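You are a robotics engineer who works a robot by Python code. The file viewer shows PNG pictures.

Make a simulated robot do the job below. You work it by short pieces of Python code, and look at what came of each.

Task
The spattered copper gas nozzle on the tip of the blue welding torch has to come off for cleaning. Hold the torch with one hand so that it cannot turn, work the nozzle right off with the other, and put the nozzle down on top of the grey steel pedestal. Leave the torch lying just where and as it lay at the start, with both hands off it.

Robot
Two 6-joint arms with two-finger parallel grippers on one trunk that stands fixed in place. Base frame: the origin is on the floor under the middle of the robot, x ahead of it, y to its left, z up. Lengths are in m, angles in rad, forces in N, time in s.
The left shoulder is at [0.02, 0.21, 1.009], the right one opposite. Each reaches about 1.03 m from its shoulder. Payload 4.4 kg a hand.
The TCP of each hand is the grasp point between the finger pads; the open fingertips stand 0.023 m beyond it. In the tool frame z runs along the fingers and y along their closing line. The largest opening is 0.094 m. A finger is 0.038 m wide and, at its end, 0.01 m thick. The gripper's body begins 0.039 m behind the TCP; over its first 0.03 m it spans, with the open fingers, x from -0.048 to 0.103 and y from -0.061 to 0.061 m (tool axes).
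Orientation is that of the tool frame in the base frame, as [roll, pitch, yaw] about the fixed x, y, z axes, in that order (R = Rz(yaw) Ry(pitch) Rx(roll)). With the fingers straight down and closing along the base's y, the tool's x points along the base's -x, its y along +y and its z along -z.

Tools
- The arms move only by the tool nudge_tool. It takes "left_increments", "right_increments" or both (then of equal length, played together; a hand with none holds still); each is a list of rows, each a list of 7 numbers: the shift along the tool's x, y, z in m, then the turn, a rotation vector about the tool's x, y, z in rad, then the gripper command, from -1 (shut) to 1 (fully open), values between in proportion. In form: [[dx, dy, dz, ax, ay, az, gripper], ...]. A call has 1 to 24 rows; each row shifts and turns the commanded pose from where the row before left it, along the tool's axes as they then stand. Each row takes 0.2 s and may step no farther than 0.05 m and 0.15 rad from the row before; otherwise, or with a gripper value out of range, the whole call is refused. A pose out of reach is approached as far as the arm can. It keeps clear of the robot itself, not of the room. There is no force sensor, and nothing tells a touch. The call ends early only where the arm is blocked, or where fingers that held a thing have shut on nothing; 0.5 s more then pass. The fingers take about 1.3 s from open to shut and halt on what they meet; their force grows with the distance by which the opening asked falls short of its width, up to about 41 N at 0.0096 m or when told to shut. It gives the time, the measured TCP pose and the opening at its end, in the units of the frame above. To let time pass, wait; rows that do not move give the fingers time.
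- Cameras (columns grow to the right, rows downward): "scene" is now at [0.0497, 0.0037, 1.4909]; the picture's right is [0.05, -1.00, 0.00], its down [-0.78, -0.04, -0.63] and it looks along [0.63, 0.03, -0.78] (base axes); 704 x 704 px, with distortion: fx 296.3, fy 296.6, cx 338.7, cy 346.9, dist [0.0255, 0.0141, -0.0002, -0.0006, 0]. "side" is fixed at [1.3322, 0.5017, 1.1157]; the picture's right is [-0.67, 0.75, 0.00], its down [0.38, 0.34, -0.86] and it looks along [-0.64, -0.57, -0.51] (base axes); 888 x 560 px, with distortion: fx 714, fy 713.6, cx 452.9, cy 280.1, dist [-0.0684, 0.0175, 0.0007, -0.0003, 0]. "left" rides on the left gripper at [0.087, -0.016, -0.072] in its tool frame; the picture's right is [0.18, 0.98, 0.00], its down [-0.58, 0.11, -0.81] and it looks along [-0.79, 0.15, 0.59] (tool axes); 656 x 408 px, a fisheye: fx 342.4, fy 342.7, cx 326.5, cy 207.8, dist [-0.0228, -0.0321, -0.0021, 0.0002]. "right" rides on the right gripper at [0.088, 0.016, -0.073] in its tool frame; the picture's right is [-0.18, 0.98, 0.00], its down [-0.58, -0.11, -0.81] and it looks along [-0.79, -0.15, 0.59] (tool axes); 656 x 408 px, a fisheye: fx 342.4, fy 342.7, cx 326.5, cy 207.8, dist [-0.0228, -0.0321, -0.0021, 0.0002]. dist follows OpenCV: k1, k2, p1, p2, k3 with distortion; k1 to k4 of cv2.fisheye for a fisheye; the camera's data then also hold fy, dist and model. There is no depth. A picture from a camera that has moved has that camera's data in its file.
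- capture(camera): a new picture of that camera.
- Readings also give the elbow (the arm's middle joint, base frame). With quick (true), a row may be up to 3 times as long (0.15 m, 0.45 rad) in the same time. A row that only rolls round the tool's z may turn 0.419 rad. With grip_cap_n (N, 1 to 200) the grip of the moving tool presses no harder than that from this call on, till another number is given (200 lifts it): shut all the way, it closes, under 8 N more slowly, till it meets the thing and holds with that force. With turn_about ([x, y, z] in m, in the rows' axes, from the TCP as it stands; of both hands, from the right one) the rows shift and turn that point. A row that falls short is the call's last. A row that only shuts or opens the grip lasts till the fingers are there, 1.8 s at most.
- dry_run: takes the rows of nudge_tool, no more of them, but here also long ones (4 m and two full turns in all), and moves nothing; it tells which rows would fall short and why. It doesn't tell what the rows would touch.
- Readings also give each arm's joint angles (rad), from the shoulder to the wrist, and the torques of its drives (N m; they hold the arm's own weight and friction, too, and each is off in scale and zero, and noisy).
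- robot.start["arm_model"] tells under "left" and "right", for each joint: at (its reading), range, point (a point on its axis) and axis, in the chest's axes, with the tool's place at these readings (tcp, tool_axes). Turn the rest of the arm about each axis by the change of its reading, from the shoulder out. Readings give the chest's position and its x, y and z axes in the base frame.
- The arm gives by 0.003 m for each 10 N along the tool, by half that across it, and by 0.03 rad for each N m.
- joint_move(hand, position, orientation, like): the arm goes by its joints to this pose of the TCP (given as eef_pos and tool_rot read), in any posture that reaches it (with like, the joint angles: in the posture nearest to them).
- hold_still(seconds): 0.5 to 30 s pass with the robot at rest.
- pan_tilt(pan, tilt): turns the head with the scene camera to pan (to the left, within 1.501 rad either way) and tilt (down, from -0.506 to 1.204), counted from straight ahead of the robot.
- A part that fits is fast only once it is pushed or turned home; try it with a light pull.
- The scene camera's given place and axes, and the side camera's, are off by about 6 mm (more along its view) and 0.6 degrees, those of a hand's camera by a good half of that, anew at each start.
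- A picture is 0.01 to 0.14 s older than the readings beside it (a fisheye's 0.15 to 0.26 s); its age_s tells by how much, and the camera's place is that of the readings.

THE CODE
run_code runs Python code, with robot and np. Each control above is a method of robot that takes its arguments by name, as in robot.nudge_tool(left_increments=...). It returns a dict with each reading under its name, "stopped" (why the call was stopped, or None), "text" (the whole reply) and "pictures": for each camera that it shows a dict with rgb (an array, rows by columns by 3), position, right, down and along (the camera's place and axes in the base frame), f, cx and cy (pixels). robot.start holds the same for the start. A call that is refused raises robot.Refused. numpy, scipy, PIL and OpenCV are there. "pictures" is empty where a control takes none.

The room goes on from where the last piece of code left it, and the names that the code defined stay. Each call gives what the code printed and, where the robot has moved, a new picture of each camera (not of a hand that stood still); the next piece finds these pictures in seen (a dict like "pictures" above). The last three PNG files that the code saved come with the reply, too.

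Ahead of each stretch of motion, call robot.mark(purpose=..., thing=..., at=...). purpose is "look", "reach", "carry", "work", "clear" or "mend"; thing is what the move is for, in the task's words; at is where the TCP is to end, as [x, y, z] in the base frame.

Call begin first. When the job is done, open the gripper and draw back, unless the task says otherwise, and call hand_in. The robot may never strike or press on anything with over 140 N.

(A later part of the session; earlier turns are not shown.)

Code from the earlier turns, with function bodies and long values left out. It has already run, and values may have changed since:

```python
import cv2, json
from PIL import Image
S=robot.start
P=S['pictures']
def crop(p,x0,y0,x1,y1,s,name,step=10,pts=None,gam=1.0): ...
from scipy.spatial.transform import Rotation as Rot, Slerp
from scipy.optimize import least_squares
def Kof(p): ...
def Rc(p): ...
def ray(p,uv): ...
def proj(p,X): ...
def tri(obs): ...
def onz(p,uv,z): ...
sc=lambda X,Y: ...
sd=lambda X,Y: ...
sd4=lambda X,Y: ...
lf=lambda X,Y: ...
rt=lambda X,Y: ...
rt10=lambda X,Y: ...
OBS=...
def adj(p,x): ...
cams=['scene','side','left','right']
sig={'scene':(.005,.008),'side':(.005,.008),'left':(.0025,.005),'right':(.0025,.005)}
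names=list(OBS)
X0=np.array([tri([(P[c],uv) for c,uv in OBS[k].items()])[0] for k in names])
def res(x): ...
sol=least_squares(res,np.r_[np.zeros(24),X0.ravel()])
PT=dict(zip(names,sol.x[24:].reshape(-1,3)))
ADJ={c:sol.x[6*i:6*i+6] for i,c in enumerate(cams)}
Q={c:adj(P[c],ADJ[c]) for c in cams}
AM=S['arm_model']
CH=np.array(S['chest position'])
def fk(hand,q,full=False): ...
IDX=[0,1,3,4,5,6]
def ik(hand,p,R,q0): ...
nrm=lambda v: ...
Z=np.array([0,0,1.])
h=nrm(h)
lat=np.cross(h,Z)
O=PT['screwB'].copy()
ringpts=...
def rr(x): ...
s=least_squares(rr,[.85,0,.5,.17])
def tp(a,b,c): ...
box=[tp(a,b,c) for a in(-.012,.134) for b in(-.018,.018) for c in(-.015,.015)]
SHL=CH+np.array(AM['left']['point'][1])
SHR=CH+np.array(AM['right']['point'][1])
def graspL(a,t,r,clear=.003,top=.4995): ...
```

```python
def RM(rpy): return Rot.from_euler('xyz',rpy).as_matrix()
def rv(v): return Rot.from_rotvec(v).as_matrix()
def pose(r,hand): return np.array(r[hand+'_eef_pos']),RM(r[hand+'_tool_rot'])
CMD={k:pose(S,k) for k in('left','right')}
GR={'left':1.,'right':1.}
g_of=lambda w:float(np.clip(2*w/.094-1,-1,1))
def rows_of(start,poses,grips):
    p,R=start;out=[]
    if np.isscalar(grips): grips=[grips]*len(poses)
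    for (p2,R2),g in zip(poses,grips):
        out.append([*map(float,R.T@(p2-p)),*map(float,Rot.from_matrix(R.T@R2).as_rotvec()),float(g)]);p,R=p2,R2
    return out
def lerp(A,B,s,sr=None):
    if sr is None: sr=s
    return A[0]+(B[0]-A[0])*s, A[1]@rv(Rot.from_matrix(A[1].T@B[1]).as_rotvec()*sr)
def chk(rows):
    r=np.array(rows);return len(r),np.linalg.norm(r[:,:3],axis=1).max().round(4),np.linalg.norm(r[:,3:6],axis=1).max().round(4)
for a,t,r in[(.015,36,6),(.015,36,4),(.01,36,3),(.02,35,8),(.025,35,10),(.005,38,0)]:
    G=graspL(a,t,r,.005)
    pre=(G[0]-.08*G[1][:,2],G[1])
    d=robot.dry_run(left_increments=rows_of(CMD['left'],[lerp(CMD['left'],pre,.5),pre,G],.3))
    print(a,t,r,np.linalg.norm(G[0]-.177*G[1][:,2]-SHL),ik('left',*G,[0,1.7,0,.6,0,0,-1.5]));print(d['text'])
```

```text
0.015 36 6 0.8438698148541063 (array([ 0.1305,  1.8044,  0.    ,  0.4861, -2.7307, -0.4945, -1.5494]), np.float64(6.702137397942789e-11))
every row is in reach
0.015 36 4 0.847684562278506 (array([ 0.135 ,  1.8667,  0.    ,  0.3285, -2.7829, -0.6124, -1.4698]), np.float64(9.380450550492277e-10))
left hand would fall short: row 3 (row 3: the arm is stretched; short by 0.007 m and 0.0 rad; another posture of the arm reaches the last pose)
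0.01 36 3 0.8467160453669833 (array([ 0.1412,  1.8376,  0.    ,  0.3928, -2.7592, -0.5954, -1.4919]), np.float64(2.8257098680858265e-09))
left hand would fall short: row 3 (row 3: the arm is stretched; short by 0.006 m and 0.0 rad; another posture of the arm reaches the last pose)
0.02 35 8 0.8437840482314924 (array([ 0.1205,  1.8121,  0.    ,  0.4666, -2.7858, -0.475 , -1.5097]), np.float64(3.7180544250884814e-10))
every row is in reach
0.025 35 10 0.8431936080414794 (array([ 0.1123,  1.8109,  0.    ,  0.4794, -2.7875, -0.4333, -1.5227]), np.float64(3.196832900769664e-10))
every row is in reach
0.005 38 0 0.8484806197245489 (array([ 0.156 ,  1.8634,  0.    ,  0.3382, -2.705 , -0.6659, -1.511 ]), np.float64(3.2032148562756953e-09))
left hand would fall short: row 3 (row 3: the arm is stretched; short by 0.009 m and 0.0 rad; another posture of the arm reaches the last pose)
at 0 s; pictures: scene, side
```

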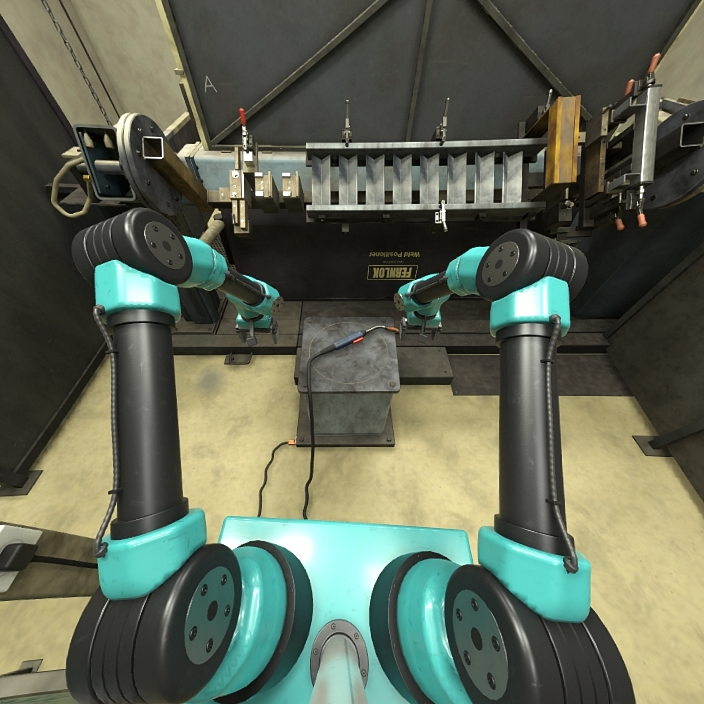

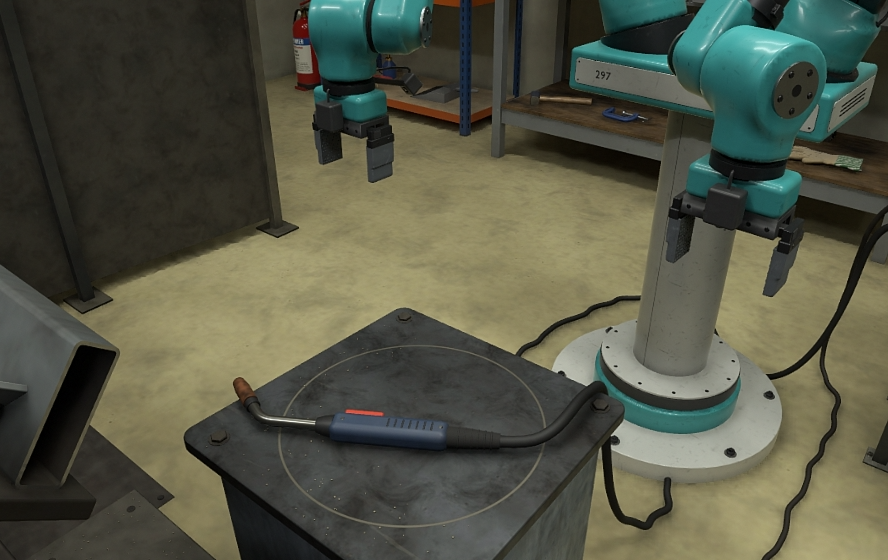

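```python
G=graspL(.015,36,6,.005)
qL0=np.array(S['left_joint angles']);qR0=np.array(S['right_joint angles'])
qG,_=ik('left',*G,[.13,1.8,0,.49,.41,.49,1.59]);print(qG)
n0=nrm(h*np.cos(np.radians(50))+lat*np.sin(np.radians(50)));NB0=PT['nozBase'].copy()
piv=tp(-.072,0,0)
def hold(d,yaw,pit,rol):
    R=rv(Z*np.radians(yaw))@rv(lat*np.radians(pit))@rv(h*np.radians(rol))
    f=lambda X:piv+np.array(d)+R@(X-piv)
    R6=rv(-h*np.radians(6))   # torch is squared to the pads
    return (f(O+R6@(G[0]-O)),R@R6@G[1]),f(NB0),R@n0
def frameR(n,ang):
    z=-n;x=nrm(Z-z*(z@Z));return np.array([x,np.cross(z,x),z]).T@rv([0,0,ang])
for d,yaw,pit,rol in[((-.04,0,.03),-15,15,-15),((-.04,0,.03),-10,20,-20),((-.03,0,.04),-10,20,-30),((-.05,0,.04),-5,20,-20),((-.03,0,.03),-15,20,-30),((-.02,0,.04),-20,15,-25),((-.06,0,.06),-10,15,-10),((-.06,0,.05),0,20,-30)]:
    L,nb,n=hold(d,yaw,pit,rol)
    q=qG;mn=9
    for s in np.linspace(0,1,12): q,e=ik('left',*lerp(G,L,s),q);mn=min(mn,abs(q[5]))
    RR=frameR(n,0);tc=nb+.035*n
    qr,er=ik('right',tc,RR,[0,1.5,0,.9,-1.5,1.,0]);qr2,er2=ik('right',tc+.08*n,RR,qr)
    low=(tc+.06*n)[2]-.115*np.sqrt(1-n[2]**2)
    print(d,yaw,pit,rol,'nb',nb,'n',n,'low',round(low,3));print('   L',q,round(e,4),round(mn,2),'\n   R',qr,round(er,4),qr2,round(er2,4))
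```

```text
[-0.0432  1.9017  0.      0.1568  0.1962  0.6746  1.9662]
(-0.04, 0, 0.03) -15 15 -15 nb [ 0.8484 -0.184   0.6359] n [-0.5179 -0.777   0.3579] low 0.562
   L [0.0423 1.7812 0.     0.2532 0.6337 1.1609 1.623 ] 0.0 0.67 
   R [ 0.3191  1.4206  0.      1.1816 -1.6397 -0.834  -2.6851] 0.0 [ 0.4023  1.2859  0.      1.3678 -1.6645 -0.8706 -2.7576] 0.0
(-0.04, 0, 0.03) -10 20 -20 nb [ 0.8714 -0.167   0.6652] n [-0.452  -0.7606  0.466 ] low 0.608
   L [0.0716 1.8573 0.     0.0712 0.7215 1.2619 1.7098] 0.0019 0.67 
   R [ 0.2793  1.4004  0.      1.0872 -1.8681 -0.7585 -2.4398] 0.0 [ 0.3486  1.249   0.      1.2852 -1.866  -0.784  -2.5208] 0.0
(-0.03, 0, 0.04) -10 20 -30 nb [ 0.8828 -0.1646  0.6797] n [-0.417  -0.7     0.5798] low 0.641
   L [0.0732 1.8429 0.     0.0688 0.7404 1.3324 1.8179] 0.0268 0.67 
   R [ 0.2571  1.3787  0.      1.0309 -2.086  -0.6836 -2.2112] 0.0 [ 0.3121  1.2122  0.      1.2427 -2.0585 -0.6932 -2.301 ] 0.0
(-0.05, 0, 0.04) -5 20 -20 nb [ 0.8862 -0.1576  0.6752] n [-0.3839 -0.7971  0.466 ] low 0.618
   L [0.0771 1.6723 0.     0.4702 0.8118 1.0453 1.5783] 0.0 0.64 
   R [ 0.2792  1.4713  0.      0.8757 -2.0656 -0.8686 -2.2505] 0.0 [ 0.3466  1.3122  0.      1.088  -2.0567 -0.8849 -2.3402] 0.0
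(-0.03, 0, 0.03) -15 20 -30 nb [ 0.8574 -0.172   0.6697] n [-0.4764 -0.661   0.5798] low 0.631
   L [0.0693 1.8513 0.     0.0725 0.7151 1.3673 1.7755] 0.035 0.67 
   R [ 0.2472  1.303   0.      1.2664 -1.788  -0.5685 -2.4818] 0.0 [ 0.3036  1.144   0.      1.4619 -1.7722 -0.59   -2.5582] 0.0
(-0.02, 0, 0.04) -20 15 -25 nb [ 0.8429 -0.1875  0.6507] n [-0.5469 -0.6865  0.4791] low 0.595
   L [0.0341 1.8352 0.     0.0889 0.6046 1.3423 1.7509] 0.0342 0.67 
   R [ 0.2759  1.3188  0.      1.3365 -1.5231 -0.6586 -2.7436] 0.0 [ 0.3459  1.171   0.      1.5317 -1.5285 -0.692  -2.8169] 0.0
(-0.06, 0, 0.06) -10 15 -10 nb [ 0.8546 -0.1773  0.6634] n [-0.4546 -0.8405  0.2949] low 0.581
   L [0.0342 1.5288 0.     0.7698 0.7796 0.8177 1.4085] 0.0 0.59 
   R [ 0.3242  1.4353  0.      1.0885 -1.7626 -0.9478 -2.5803] 0.0 [ 0.4121  1.3145  0.      1.2455 -1.8038 -0.9888 -2.6358] 0.0
(-0.06, 0, 0.05) 0 20 -30 nb [ 0.901  -0.1435  0.6897] n [-0.2891 -0.7618  0.5798] low 0.651
   L [0.093  1.7015 0.     0.3857 0.8336 1.1628 1.738 ] 0.0 0.66 
   R [ 0.2508  1.5685  0.      0.535  -2.3938 -1.0002 -1.9242] 0.0 [ 0.3044  1.3584  0.      0.8443 -2.3555 -0.9598 -2.0458] 0.0
at 0 s; pictures: none, as the robot has not moved
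```

```python
rng=np.random.default_rng(0)
def allik(hand,p,R,N=24):
    out=[]
    for i in range(N):
        q0=[rng.uniform(-.3,.3),rng.uniform(1.2,1.8),0,rng.uniform(.4,1.3),rng.uniform(-2.8,2.8),rng.uniform(-1.5,1.5),rng.uniform(-2.9,2.9)]
        q,e=ik(hand,p,R,q0)
        if e<1e-4 and not any(np.abs(q-o).max()<.02 for o in out): out.append(q)
    return out
for a,t,r in[(.015,36,6),(.015,36,0),(.015,30,3),(.025,35,3),(.01,36,2)]:
    G=graspL(a,t,r,.004);print(a,t,r)
    for q in allik('left',*G): print('   ',q)
    pre=(G[0]-.08*G[1][:,2],G[1]);q=qL0
    for A,B in((CMD['left'],pre),(pre,G)):
        for s in np.linspace(0,1,15): q,e=ik('left',*lerp(A,B,s),q)
        print('  path',q,round(e,4))
```

```text
0.015 36 6
    [ 0.1311  1.8106  0.      0.4737 -2.7348 -0.5004 -1.5451]
  path [-0.0251  1.5123  0.      0.8607  0.3601  0.3755  1.7665] 0.0
  path [-0.0428  1.9027  0.      0.157   0.1964  0.6725  1.9655] 0.0006
0.015 36 0
  path [-0.0089  1.553   0.      0.7327  0.353   0.5438  1.8331] 0.0
  path [-0.0332  1.895   0.      0.1486  0.2416  0.7411  1.9865] 0.0106
0.015 30 3
  path [-0.0522  1.539   0.      0.7959  0.1159  0.4849  2.0462] 0.0
  path [-0.0602  1.8905  0.      0.1833  0.0689  0.7201  2.1058] 0.0089
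0.025 35 3
  path [-0.0341  1.551   0.      0.762   0.2948  0.4758  1.8726] 0.0
  path [-0.0531  1.8997  0.      0.1594  0.1849  0.6903  2.0142] 0.011
0.01 36 2
  path [-0.0089  1.5277  0.      0.7983  0.3643  0.4787  1.7958] 0.0
  path [-0.0307  1.8962  0.      0.1506  0.2307  0.7283  1.9712] 0.0048
at 0 s; pictures: none, as the robot has not moved
```

```python
def margin(hand,p,R,q0):
    sh=SHL if hand=='left' else SHR
    u=nrm(p-.177*R[:,2]-sh);rg=np.array(AM[hand]['range'])[IDX]
    def f(x):
        q=np.zeros(7);q[IDX]=x;T,RR=fk(hand,q);d=T-p
        return np.r_[50*(d-u*(d@u)),d@u-.08,20*Rot.from_matrix(R.T@RR).as_rotvec()]
    s=least_squares(f,np.array(q0)[IDX],bounds=(rg[:,0]+.02,rg[:,1]-.02))
    return s.fun[3]+.08,s.x
for a in(.01,.02):
  for t in(30,36,42,48):
    for r in(0,4,8):
        G=graspL(a,t,r,.004)
        m1,x1=margin('left',*G,[0,1.8,0,.3,.3,.6,1.9]);m2,x2=margin('left',*G,[.13,1.8,0,.4,-2.7,-.5,-1.5])
        print(a,t,r,round(m1,4),round(m2,4),x2.round(2))
```

```text
0.01 30 0 -0.0143 -0.0414 [ 0.13  1.64  0.8  -2.84 -0.45 -1.42]
0.01 30 4 -0.0056 -0.0391 [ 0.13  1.62  0.85 -2.84 -0.36 -1.45]
0.01 30 8 0.0027 -0.0358 [ 0.12  1.62  0.88 -2.84 -0.27 -1.48]
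0.01 36 0 -0.0098 -0.005 [ 0.15  1.88  0.27 -2.78 -0.71 -1.43]
0.01 36 4 -0.0017 0.0028 [ 0.14  1.89  0.27 -2.79 -0.64 -1.46]
0.01 36 8 0.006 0.0102 [ 0.14  1.9   0.27 -2.8  -0.58 -1.49]
0.01 42 0 -0.007 0.0004 [ 0.16  1.89  0.31 -2.59 -0.66 -1.61]
0.01 42 4 0.0005 0.0079 [ 0.15  1.9   0.32 -2.58 -0.6  -1.66]
0.01 42 8 0.0076 0.0151 [ 0.15  1.9   0.33 -2.56 -0.53 -1.72]
0.01 48 0 -0.0058 0.0041 [ 0.17  1.9   0.35 -2.38 -0.65 -1.8 ]
0.01 48 4 0.001 0.0111 [ 0.16  1.91  0.36 -2.35 -0.59 -1.87]
0.01 48 8 0.0073 0.0179 [ 0.15  1.91  0.37 -2.3  -0.53 -1.97]
0.02 30 0 -0.0202 -0.0489 [ 0.12  1.63  0.81 -2.84 -0.44 -1.41]
0.02 30 4 -0.0116 -0.0471 [ 0.12  1.62  0.86 -2.84 -0.35 -1.44]
0.02 30 8 -0.0033 -0.0444 [ 0.11  1.61  0.9  -2.84 -0.26 -1.47]
0.02 36 0 -0.0156 -0.0109 [ 0.14  1.88  0.27 -2.79 -0.7  -1.42]
0.02 36 4 -0.0075 -0.0031 [ 0.13  1.89  0.27 -2.8  -0.64 -1.45]
0.02 36 8 0.0002 0.0042 [ 0.12  1.9   0.27 -2.81 -0.58 -1.47]
0.02 42 0 -0.0126 -0.0052 [ 0.15  1.89  0.31 -2.59 -0.66 -1.6 ]
0.02 42 4 -0.0052 0.0022 [ 0.14  1.9   0.32 -2.58 -0.6  -1.65]
0.02 42 8 0.0018 0.0093 [ 0.14  1.9   0.33 -2.56 -0.53 -1.71]
0.02 48 0 -0.0113 -0.0014 [ 0.16  1.9   0.35 -2.38 -0.64 -1.79]
0.02 48 4 -0.0046 0.0056 [ 0.15  1.91  0.36 -2.35 -0.58 -1.87]
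0.02 48 8 0.0017 0.0123 [ 0.14  1.91  0.37 -2.3  -0.52 -1.96]
at 0 s; pictures: none, as the robot has not moved
```

```python
def prof(n,up=3,dn=3):
    w=np.array([min(1,(i+1)/(up+1),(n-i)/(dn+1)) for i in range(n)]);return np.cumsum(w)/w.sum()
LOG=[]
def go(left=None,right=None,gl=None,gr=None,dry=False,**kw):
    a={}
    for hand,ps,g in(('left',left,gl),('right',right,gr)):
        if ps is not None: a[hand+'_increments']=rows_of(CMD[hand],ps,GR[hand] if g is None else g)
    if dry:
        print({k:chk(v) for k,v in a.items()});t=robot.dry_run(**a)['text'];print(t);return 'every row' in t
    r=robot.nudge_tool(**a,**kw);LOG.append(r)
    for hand,ps in(('left',left),('right',right)):
        if ps is not None: CMD[hand]=ps[-1];GR[hand]=a[hand+'_increments'][-1][6]
    rep(r);return r
def rep(r):
    print('t',r['clock'],'stopped',r['stopped'])
    for hand in('left','right'):
        p,R=pose(r,hand);c,Rc_=CMD[hand]
        print(' ',hand,p,'err mm',((p-c)*1000).round(1),'rot',Rot.from_matrix(R@Rc_.T).as_rotvec().round(3),'w',r[hand+'_grip_width'],'q',r[hand+'_joint angles'],'tq',r[hand+'_joint torques'])
G=graspL(.011,40,6,.006)
PRE=(G[0]-.06*G[1][:,2]+.01*Z,G[1])
ss=prof(20);path=[lerp(CMD['left'],PRE,s) for s in ss];gs=[1+(g_of(.054)-1)*s for s in ss]
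ok=go(left=path+[lerp(PRE,G,.5),G],gl=gs+[gs[-1]]*2,dry=True)
if ok:
    robot.mark(purpose='reach',thing='blue welding torch',at=G[0].tolist())
    r=go(left=path,gl=gs);print(r['text'])
```

```text
{'left_increments': (22, np.float64(0.034), np.float64(0.1288))}
every row is in reach
t 4.5 stopped None
  left [0.8342 0.0813 0.5913] err mm [-0.6  0.5  0.4] rot [ 0.004  0.004 -0.003] w 0.0546 q [-0.005, 1.543, 0.0, 0.796, 0.508, 0.408, 1.618] tq [-13.54, -40.18, 4.29, -14.55, -0.05, 0.04, -0.55]
  right [ 0.7147 -0.2248  0.7704] err mm [0. 0. 0.] rot [0. 0. 0.] w 0.094 q [-0.035, 1.021, 0.0, 1.524, -0.567, 0.691, 0.492] tq [-16.25, -34.9, -2.64, -7.97, -0.97, -0.72, 0.06]
clock: 4.5
left_eef_pos: [0.8342, 0.0813, 0.5913]
left_tool_rot: [-3.007, -0.688, -1.071]
left_grip_width: 0.0546
left_joint angles: [-0.005, 1.543, 0.0, 0.796, 0.508, 0.408, 1.618]
left_joint torques: [-13.54, -40.18, 4.29, -14.55, -0.05, 0.04, -0.55]
left_elbow: [0.49, 0.1985, 0.9856]
right_eef_pos: [0.7147, -0.2248, 0.7704]
right_tool_rot: [-3.141, 0.0, 3.141]
right_grip_width: 0.094
right_joint angles: [-0.035, 1.021, 0.0, 1.524, -0.567, 0.691, 0.492]
right_joint torques: [-16.25, -34.9, -2.64, -7.97, -0.97, -0.72, 0.06]
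right_elbow: [0.4383, -0.2677, 1.2091]
left joints allow a turn about the tool's z of: [4.538, -1.396]
chest position: [0.0009, -0.0004, 1.0085]
chest axes: [[1.0, 0.0, 0.0], [0.0, 1.0, 0.0], [0.0, 0.0, 1.0]]
head pan, tilt: [0.047, 0.89]
at 4 s; pictures: scene, left, side
```

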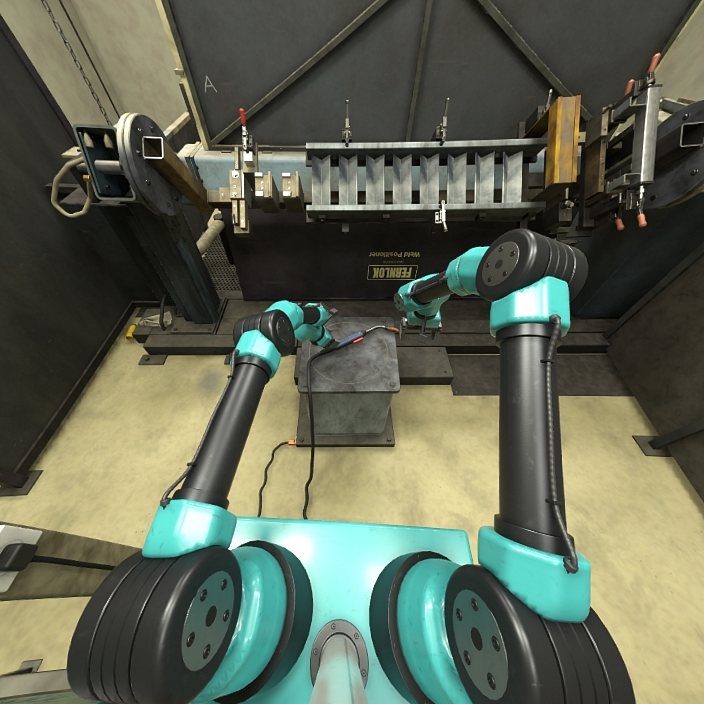

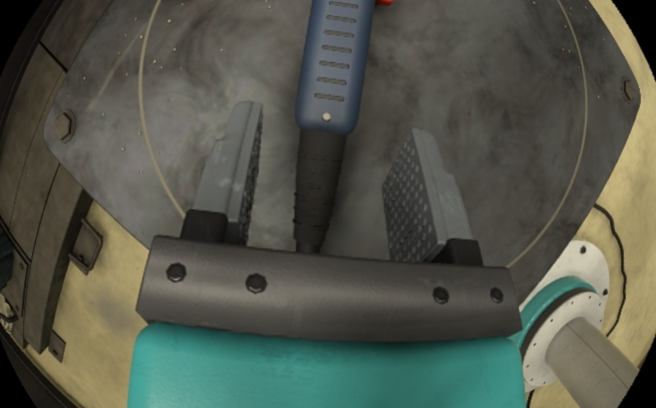

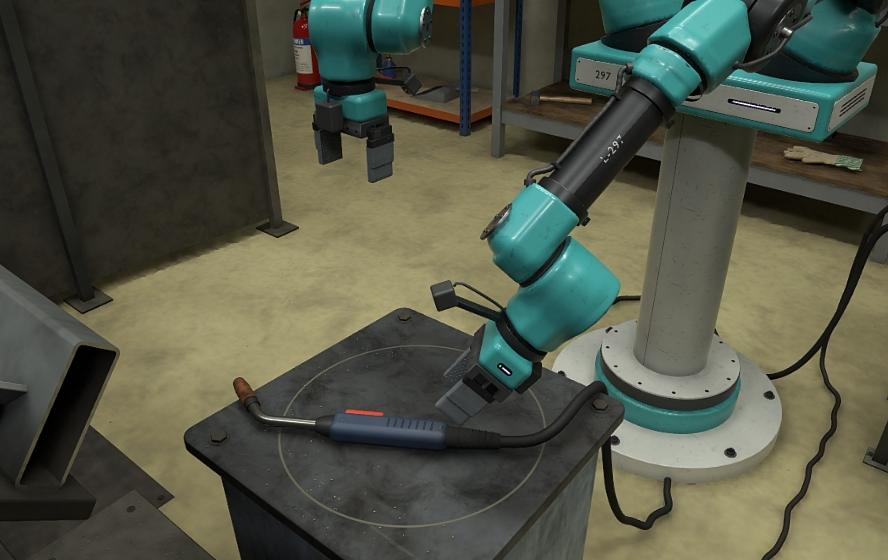

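```python
P1=dict(seen);R1=r
def fing(r,hand):
    p,R=pose(r,hand);w=r[hand+'_grip_width']/2
    return np.array([p+R@np.array([x,sy*(w+d),.023]) for x in(-.019,.019) for sy in(-1,1) for d in(0,.01)])
ql=adj(P1['left'],np.zeros(6))
crop(P1['left'],190,0,470,270,4,'a.png',20,proj(ql,np.r_[fing(r,'left'),[PT['screwB'],PT['trigB'],PT['relief']]]),.7)
crop(P1['side'],410,330,560,460,8,'b.png',20,proj(Q['side'],fing(r,'left')),.7)
crop(P1['left'],0,0,656,300,2.2,'c.png',20,proj(ql,[PT['boltFL'],PT['boltNR']]),.7)
```

```text
at 4 s; pictures: a.png, b.png, c.png
```

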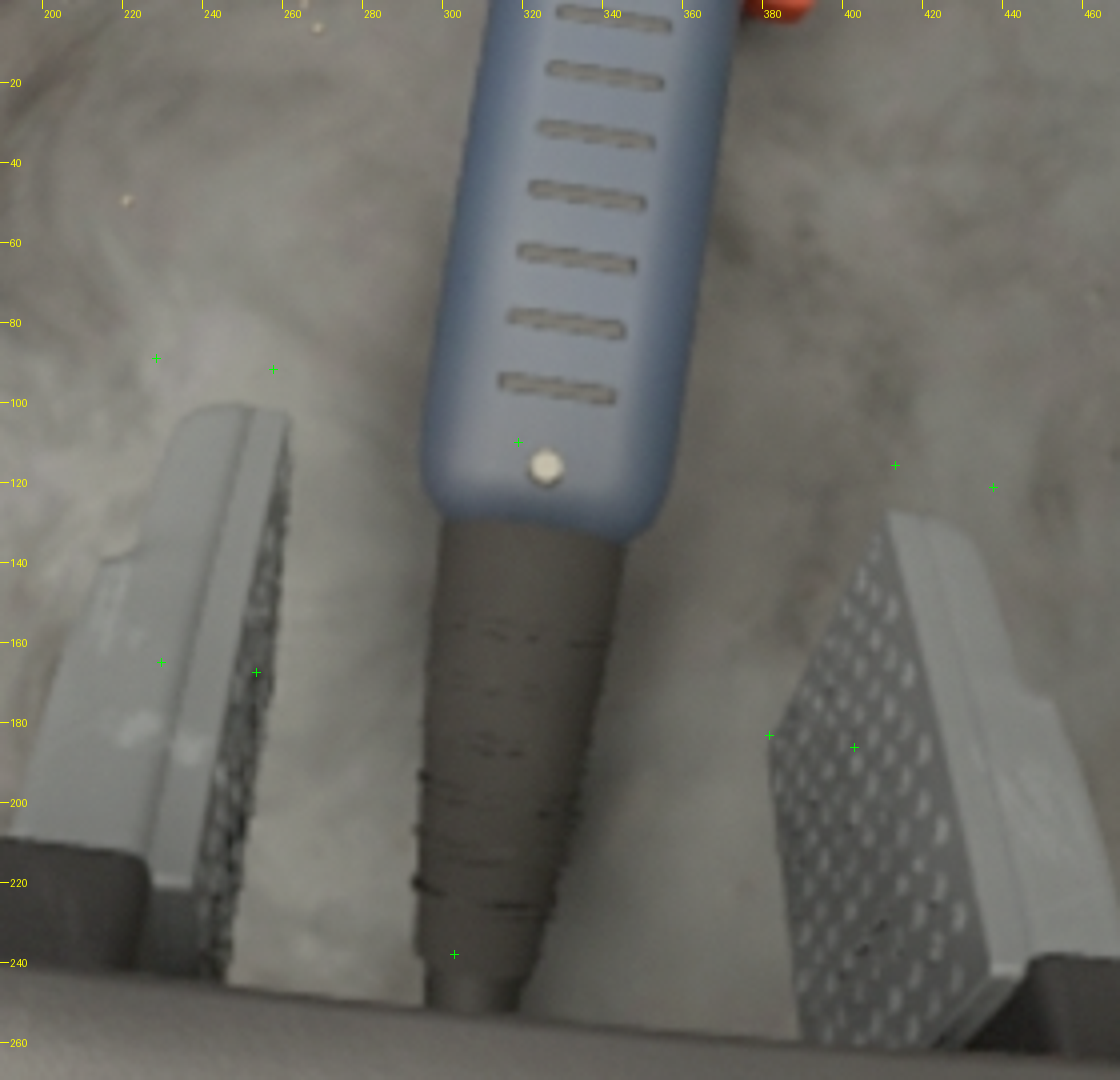

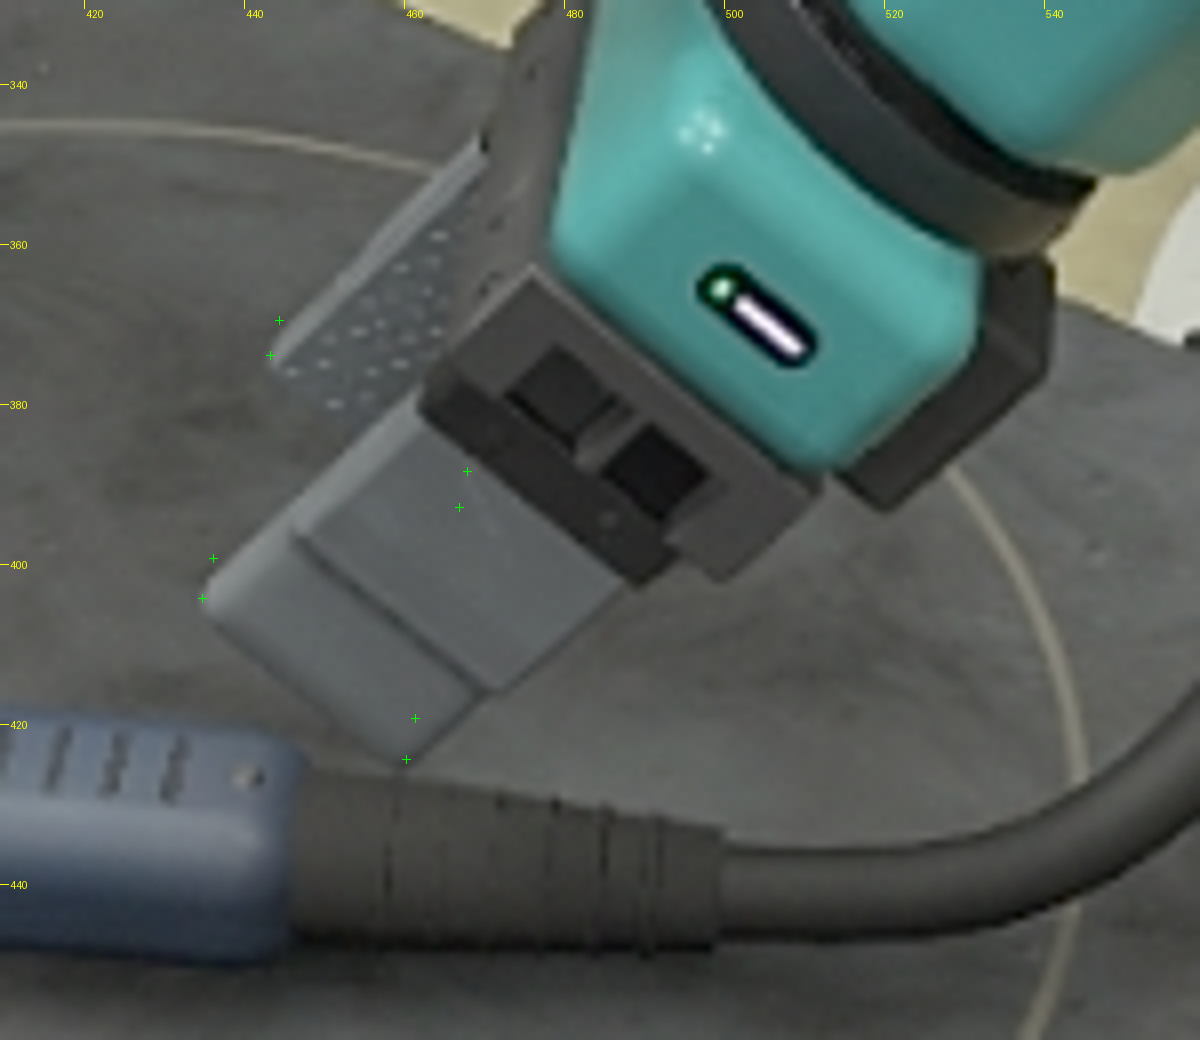

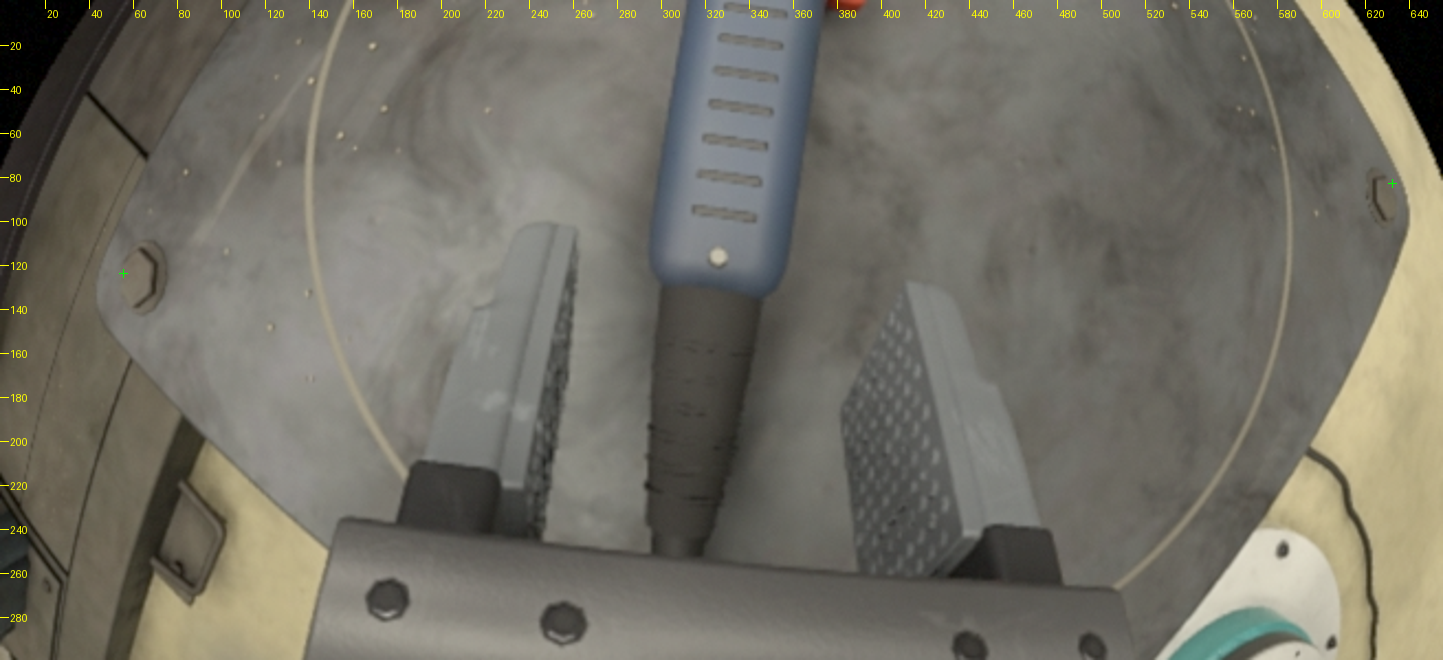

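```python
def tiles(items,name,half=16,s=10,gam=.6,cols=4):
    ims=[]
    for p,(u,v) in items:
        u=int(round(u));v=int(round(v));crop(p,u-half,v-half,u+half,v+half,s,'t.jpg',5,None,gam);ims.append(Image.open('t.jpg').copy())
    W=2*half*s;out=Image.new('RGB',(cols*(W+4),((len(ims)-1)//cols+1)*(W+4)))
    for i,im in enumerate(ims): out.paste(im,((i%cols)*(W+4),(i//cols)*(W+4)))
    out.save(name)
tiles([(P['left'],(210,98)),(P['left'],(454,137)),(P['left'],(420,191)),(P['right'],(454,90)),(P['right'],(192,130)),(P['right'],(228,186)),(P['right'],(448,163)),(P['left'],(213,165)),
(P1['left'],(261,102)),(P1['left'],(411,127)),(P1['left'],(381,186)),(P1['left'],(628,89))],'a.png')
```

```text
at 4 s; pictures: a.png
```

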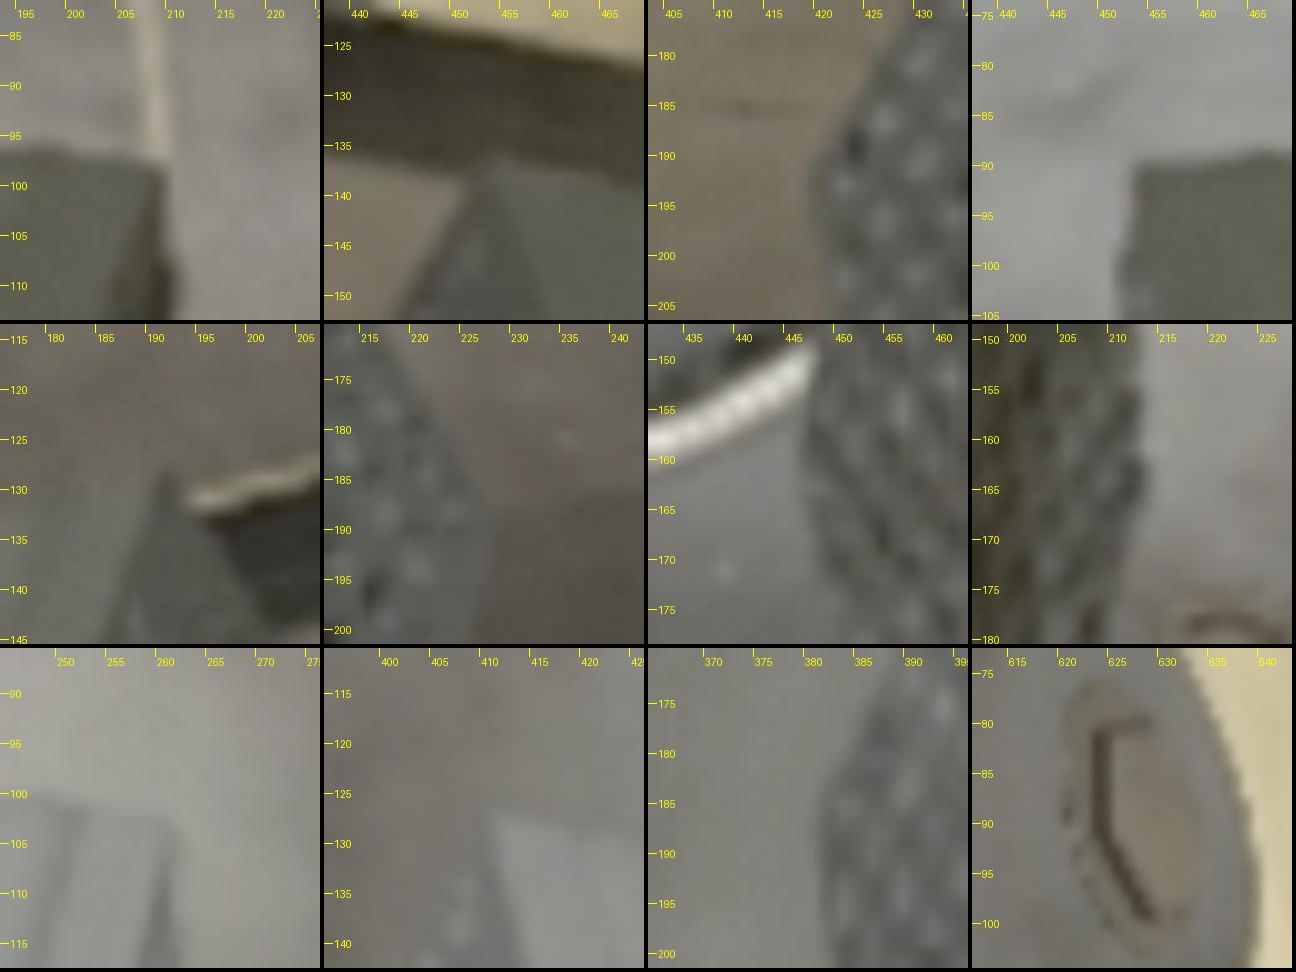

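```python
def adj(p,x):   # offsets in the camera's own axes
    q=dict(p);R0=Rc(p);R=R0@rv(x[3:])
    q['position']=np.array(p['position'])+R0@x[:3];q['right'],q['down'],q['along']=R.T;return q
OB=[(k,c,P[c],uv,(0.7 if k[:4] in('bolt','scre') else 1.3)) for k in OBS for c,uv in OBS[k].items()]
OB+=[('screwB','left',P1['left'],(190+546/4-.5,466/4-.5),.7),('boltFL','left',P1['left'],(137/2.2-.5,277/2.2-.5),1.),('boltNR','left',P1['left'],(629.5,89.5),1.),
 ('relief','left',P1['left'],(190+474/4-.5,241.),2.5)]
sd8=lambda X,Y:(410+X/8-.5,330+Y/8-.5)
# (reading,hand,sx,sy,outer,cam,pic,uv,sigma)
FO=[(S,'left',1,-1,0,'left',P['left'],(210.2,97.8),.7),(S,'left',1,1,0,'left',P['left'],(453,136.3),.7),(S,'left',-1,1,0,'left',P['left'],(419.3,191),1.2),(S,'left',-1,-1,0,'left',P['left'],(214,164),2.5),
(R1,'left',1,-1,0,'left',P1['left'],(262,102.7),.7),(R1,'left',1,1,0,'left',P1['left'],(411,126.7),.7),(R1,'left',-1,1,0,'left',P1['left'],(381.3,185),1.5),
(S,'right',1,1,0,'right',P['right'],(453.3,89.7),.7),(S,'right',1,-1,0,'right',P['right'],(192.3,127.7),1.),(S,'right',-1,-1,0,'right',P['right'],(227.5,187),2.),(S,'right',-1,1,0,'right',P['right'],(446.5,160),2.5),
(R1,'left',1,-1,1,'side',P1['side'],sd8(200,603),1.),(R1,'left',-1,-1,1,'side',P1['side'],sd8(402,768),1.),(R1,'left',1,1,0,'side',P1['side'],sd8(268,368),1.),
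(S,'right',-1,-1,0,'side',P['side'],(290+232/7-.5,60+733/7-.5),1.),(S,'right',1,-1,0,'side',P['side'],(290+369/7-.5,60+685/7-.5),1.),
(S,'left',-1,-1,0,'side',P['side'],(640+203/6-.5,130+798/6-.5),1.),(S,'left',1,-1,0,'side',P['side'],(640+296/6-.5,130+727/6-.5),1.),(S,'left',-1,1,0,'side',P['side'],(640+736/6-.5,130+988/6-.5),1.)]
def bundle():
    global ADJ,PT,Q,FP
    names=sorted({o[0] for o in OB});X0=np.array([tri([(o[2],o[3]) for o in OB if o[0]==k])[0] for k in names])
    bi=[i for i,k in enumerate(names) if k[:4]=='bolt']
    def res(x):
        r=[];A={c:x[6*i:6*i+6] for i,c in enumerate(cams)}
        for c in cams: r+=list(A[c][:3]/sig[c][0])+list(A[c][3:]/sig[c][1])
        f=x[24:27];r+=list(f/.001)
        X=x[27:].reshape(-1,3)
        for k,c,p,uv,s in OB: r+=list((proj(adj(p,A[c]),X[names.index(k)])[0]-uv)/s)
        for rd,hand,sx,sy,o,c,p,uv,s in FO:
            T,R=pose(rd,hand);Y=T+R@np.array([sx*(.019+f[0]),sy*(rd[hand+'_grip_width']/2+.01*o+f[1]),.023+f[2]])
            r+=list((proj(adj(p,A[c]),Y)[0]-uv)/s)
        r+=list((X[bi,2]-X[bi,2].mean())/.0005)
        return np.array(r)
    sol=least_squares(res,np.r_[np.zeros(27),X0.ravel()],loss='soft_l1',f_scale=1.5,x_scale=.003)
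    ADJ={c:sol.x[6*i:6*i+6] for i,c in enumerate(cams)};PT=dict(zip(names,sol.x[27:].reshape(-1,3)));Q={c:adj(P[c],ADJ[c]) for c in cams};FP=sol.x[24:27]
    print(sol.cost,ADJ,FP,np.abs(sol.fun).max());print(sol.fun.round(1))
bundle()
for k in PT: d=PT[k]-O;print(k,PT[k],np.array([d@h,d@lat,d[2]]))
cam=lambda pics,c:adj(pics[c],ADJ[c])
l22=lambda X,Y:(X/2.2-.5,Y/2.2-.5)
rp=[(Q[c],uv) for c in ringpts for uv in ringpts[c]]+[(cam(P1,'left'),l22(*u)) for u in[(309,180),(345,10),(340,360),(400,462),(1290,230),(1233,10),(1240,430),(1130,575)]]
s=least_squares(lambda x:[np.linalg.norm(onz(p,uv,x[2])[:2]-x[:2])-x[3] for p,uv in rp],[.85,0,.5,.17]);print(s.x,s.fun.round(4))
a4=lambda X,Y:(190+X/4-.5,Y/4-.5)
for u,z in[((615,18),PT['screwB'][2]),((557,388),PT['screwB'][2]),((487,20),.515),((738,40),.515),((424,420),.515),((678,450),.515)]:
    d=onz(cam(P1,'left'),a4(*u),z)-O;print(u,d@h,d@lat)
```

```text
23.278228513673174 {'scene': array([-0.0009, -0.0013, -0.0023,  0.0059, -0.0023,  0.0016]), 'side': array([-0.0007, -0.0011, -0.0045,  0.0018,  0.0063,  0.0043]), 'left': array([-0.0018, -0.0008, -0.0082,  0.0007,  0.0063, -0.0061]), 'right': array([ 0.0001, -0.0005,  0.0007, -0.0021, -0.0027, -0.0038])} [-0.001   0.0005  0.0002] 3.2671993839979256
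[-0.2 -0.3 -0.5  0.7 -0.3  0.2 -0.1 -0.2 -0.9  0.2  0.8  0.5 -0.7 -0.3 -3.3  0.1  1.3 -1.2  0.1 -0.2  0.3 -0.4 -0.5 -0.8 -1.   0.5  0.2  0.3 -0.4  0.4  0.3
 -0.4  0.5 -0.2 -0.  -0.3 -0.2 -0.3 -0.2 -0.4  0.3  0.4  0.2  0.   0.7 -0.5  0.  -0.1 -0.1 -0.9 -0.3  0.1 -0.3  0.2 -0.2 -0.  -0.   0.  -0.1 -0.1 -0.3  0.
 -0.2  0.5  0.1 -0.1  0.1 -0.1  0.5  0.3 -0.2  1.   0.  -0.5  0.3 -0.   0.  -0.1  0.4 -0.5  0.1  0.4 -0.2  0.4  0.1 -0.  -0.   0.  -0.1 -0.1 -0.1  0.3 -0.2
  0.4  0.2 -0.2 -0.  -0.4 -0.7  1.5 -0.2  0.1  0.4 -0.2  0.2 -0.1  0.3  0.4  0.   0.2 -0.3 -3.3  0.5 -0.9 -0.2 -0.3  0.1 -0.8  0.3  3.2 -0.2  0.6 -0.6  0.8
  0.3 -0.1 -0.6  0.3  0.5  0.3  0.2  0.2  0.5  0.3  1.9 -0.9  0.3  0.3  0.5  0.6 -0.7  0.1 -0.6  0.4 -0.1 -0.2 -0.3  0.  -0.5 -0.  -0.1 -0.   0.1]
boltFL [1.0111 0.188  0.5049] [-0.0189 -0.1991 -0.0096]
boltFR [ 1.0287 -0.1556  0.5049] [ 0.2767 -0.0231 -0.0096]
boltNL [0.6625 0.1705 0.5049] [-0.1978  0.1005 -0.0096]
boltNR [ 0.6819 -0.172   0.505 ] [ 0.0977  0.2745 -0.0095]
neck0 [ 0.9422 -0.0707  0.516 ] [0.1581 0.0018 0.0015]
nozBase [ 0.9706 -0.1667  0.5156] [0.2536 0.0315 0.0011]
nozTip [ 0.9563 -0.2167  0.5157] [0.2873 0.0711 0.0012]
relief [0.8131 0.1208 0.5159] [-0.0729  0.0028  0.0014]
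screwB [0.8541 0.0602 0.5301] [0.0003 0.0023 0.0156]
screwF [ 0.9221 -0.0407  0.5296] [0.1219 0.0018 0.0151]
trigB [ 0.8758 -0.0166  0.5201] [0.0762 0.0269 0.0056]
trigF [ 0.9034 -0.0566  0.5205] [0.1248 0.0262 0.006 ]
[0.8471 0.0053 0.501  0.168 ] [ 0.0003 -0.0005  0.0005  0.0001  0.0004 -0.0037  0.0036  0.001   0.0006 -0.0011  0.001   0.0002 -0.0008  0.0024 -0.0004  0.0005  0.0011  0.0007  0.0019
  0.0007 -0.0011 -0.0009 -0.0002 -0.0016 -0.0007 -0.0014 -0.0024 -0.0004]
(615, 18) 0.06433499338113746 0.0022761462420700027
(557, 388) 0.010780138387022653 0.0022755327024946417
(487, 20) 0.06699103429283128 -0.01584801050409801
(738, 40) 0.07008922179872683 0.02074698565825637
(424, 420) 0.004985779166409002 -0.015424551968876644
(678, 450) 0.00601174703326318 0.020746122470616114
at 4 s; pictures: none, as the robot has not moved
```

```python
sig={'scene':(np.array([.004,.004,.01]),.008),'side':(np.array([.004,.004,.01]),.008),'left':(np.array([.002,.002,.007]),.005),'right':(np.array([.002,.002,.007]),.005)}
FO=[f for f in FO if f[7]!=(214,164)]
import io,contextlib
with contextlib.redirect_stdout(io.StringIO()): bundle()
print(ADJ,FP)
rp=[(Q[c],uv) for c in ringpts for uv in ringpts[c]]+[(cam(P1,'left'),l22(*u)) for u in[(309,180),(345,10),(340,360),(400,462),(1290,230),(1233,10),(1240,430),(1130,575)]]
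s=least_squares(lambda x:[np.linalg.norm(onz(p,uv,x[2])[:2]-x[:2])-x[3] for p,uv in rp],[.85,0,.5,.17]);print(s.x)
TOP=float(s.x[2]);print(PT)
O=PT['screwB'].copy();O[2]=TOP+.0145
NB0=PT['nozBase'].copy();piv=tp(-.072,0,0)
G=graspL(.012,40,5.5,.0055,TOP);print(G[0],margin('left',*G,[0,1.8,0,.3,.3,.6,1.9]))
lowest=min((G[0]+G[1]@np.array([x,y,.023]))[2] for x in(-.019,.019) for y in(-.035,.035));print('lowest',lowest-TOP,'box',(G[0]+G[1]@np.array([-.048,0,-.039]))[2]-TOP)
ss=[.16,.42,.66,.84,.94,.985,1]
path=[lerp(CMD['left'],G,s) for s in ss]
ok=go(left=path,gl=g_of(.05),dry=True)
if ok and abs(TOP-.501)<.0012:
    robot.mark(purpose='reach',thing='blue welding torch',at=G[0].tolist())
    r=go(left=path,gl=g_of(.05));P2=r['pictures'];R2=r
    crop(P2['side'],380,350,540,480,7,'a.png',20,None,.7)
```

```text
{'scene': array([-0.0005, -0.001 , -0.0062,  0.0061, -0.0026,  0.0015]), 'side': array([-0.0009, -0.0007, -0.0049,  0.0025,  0.0064,  0.004 ]), 'left': array([-0.0018, -0.0006, -0.0086,  0.0007,  0.0066, -0.0058]), 'right': array([ 0.0002, -0.0003,  0.0003, -0.0019, -0.0032, -0.0039])} [-0.0009  0.0006 -0.    ]
[0.8469 0.0053 0.501  0.1682]
{'boltFL': array([1.0112, 0.1882, 0.5049]), 'boltFR': array([ 1.0288, -0.1557,  0.5049]), 'boltNL': array([0.662 , 0.1704, 0.5049]), 'boltNR': array([ 0.6814, -0.1725,  0.505 ]), 'neck0': array([ 0.9422, -0.0708,  0.516 ]), 'nozBase': array([ 0.9706, -0.1668,  0.5156]), 'nozTip': array([ 0.9563, -0.2168,  0.5158]), 'relief': array([0.813 , 0.1209, 0.5161]), 'screwB': array([0.854 , 0.0602, 0.5303]), 'screwF': array([ 0.9221, -0.0407,  0.5296]), 'trigB': array([ 0.8758, -0.0166,  0.5202]), 'trigF': array([ 0.9034, -0.0567,  0.5205])}
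[0.859  0.0492 0.5362] (np.float64(0.004563569323137576), array([-0.0254,  1.9069,  0.1348,  0.3105,  0.6781,  1.8691]))
lowest 0.0021868328764874656 box 0.03426251130712743
{'left_increments': (7, np.float64(0.0176), np.float64(0.0023))}
every row is in reach
t 6.2 stopped None
  left [0.8581 0.0504 0.5359] err mm [-0.9  1.2 -0.3] rot [ 0.002 -0.001 -0.002] w 0.0498 q [-0.023, 1.817, 0.0, 0.332, 0.361, 0.578, 1.801] tq [-14.31, -40.37, 4.07, -15.09, -0.17, -0.12, -0.48]
  right [ 0.7147 -0.2249  0.7704] err mm [ 0.  -0.1  0. ] rot [0. 0. 0.] w 0.094 q [-0.035, 1.021, 0.0, 1.524, -0.567, 0.691, 0.492] tq [-15.52, -33.94, -1.83, -8.92, -0.67, -0.8, 0.02]
Traceback (most recent call last):
  File "code14", line 20, in <module>
    crop(P2['side'],380,350,540,480,7,'a.png',20,None,.7)
         ~~^^^^^^^^
KeyError: 'side'
at 6 s; pictures: scene, left, side
```

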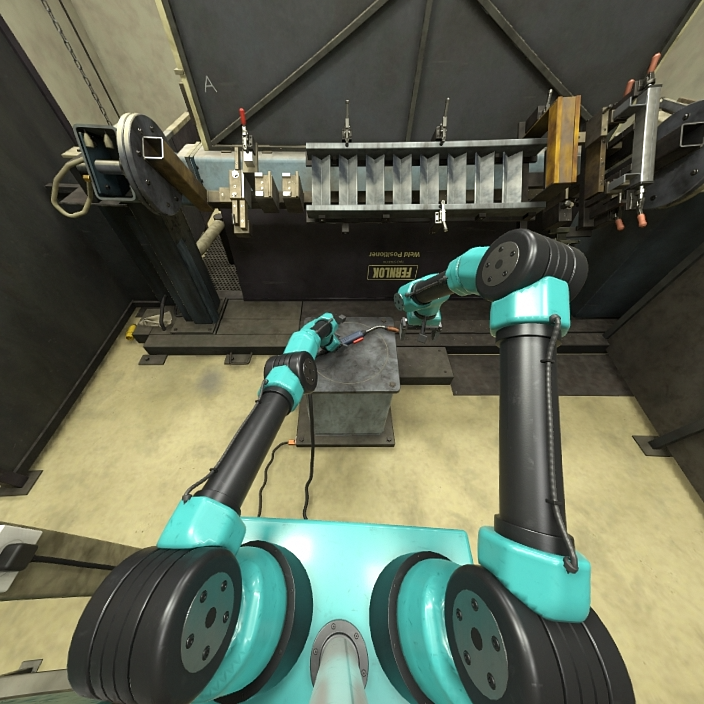

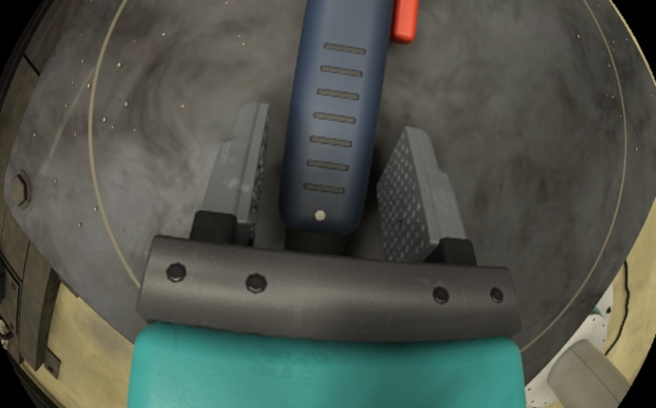

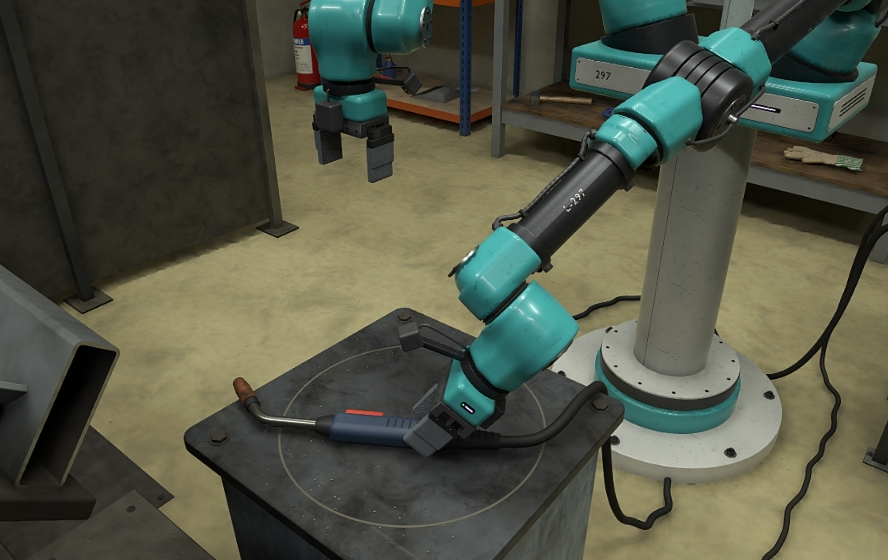

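```python
P2=dict(seen)
r=go(left=[CMD['left']],gl=-1);R3=r
def shot(*cs):
    return {c:robot.capture(camera=c)['pictures'][c] for c in cs}
P3=shot('side','left')
crop(P2['side'],200,340,540,480,4,'a.png',20,None,.7)
crop(P3['side'],200,340,540,480,4,'b.png',20,None,.7)
```

```text
t 7.0 stopped None
  left [0.8581 0.0504 0.5361] err mm [-0.9  1.2 -0.1] rot [-0.001 -0.     0.   ] w 0.0356 q [-0.023, 1.815, 0.0, 0.333, 0.363, 0.578, 1.803] tq [-13.84, -40.48, 3.79, -16.48, -0.21, -0.13, -0.71]
  right [ 0.7147 -0.2248  0.7704] err mm [0. 0. 0.] rot [0. 0. 0.] w 0.094 q [-0.035, 1.021, 0.0, 1.524, -0.567, 0.691, 0.492] tq [-16.58, -35.32, -1.51, -10.43, -0.83, -0.68, 0.02]
at 7 s; pictures: scene, left, side, a.png, b.png
```

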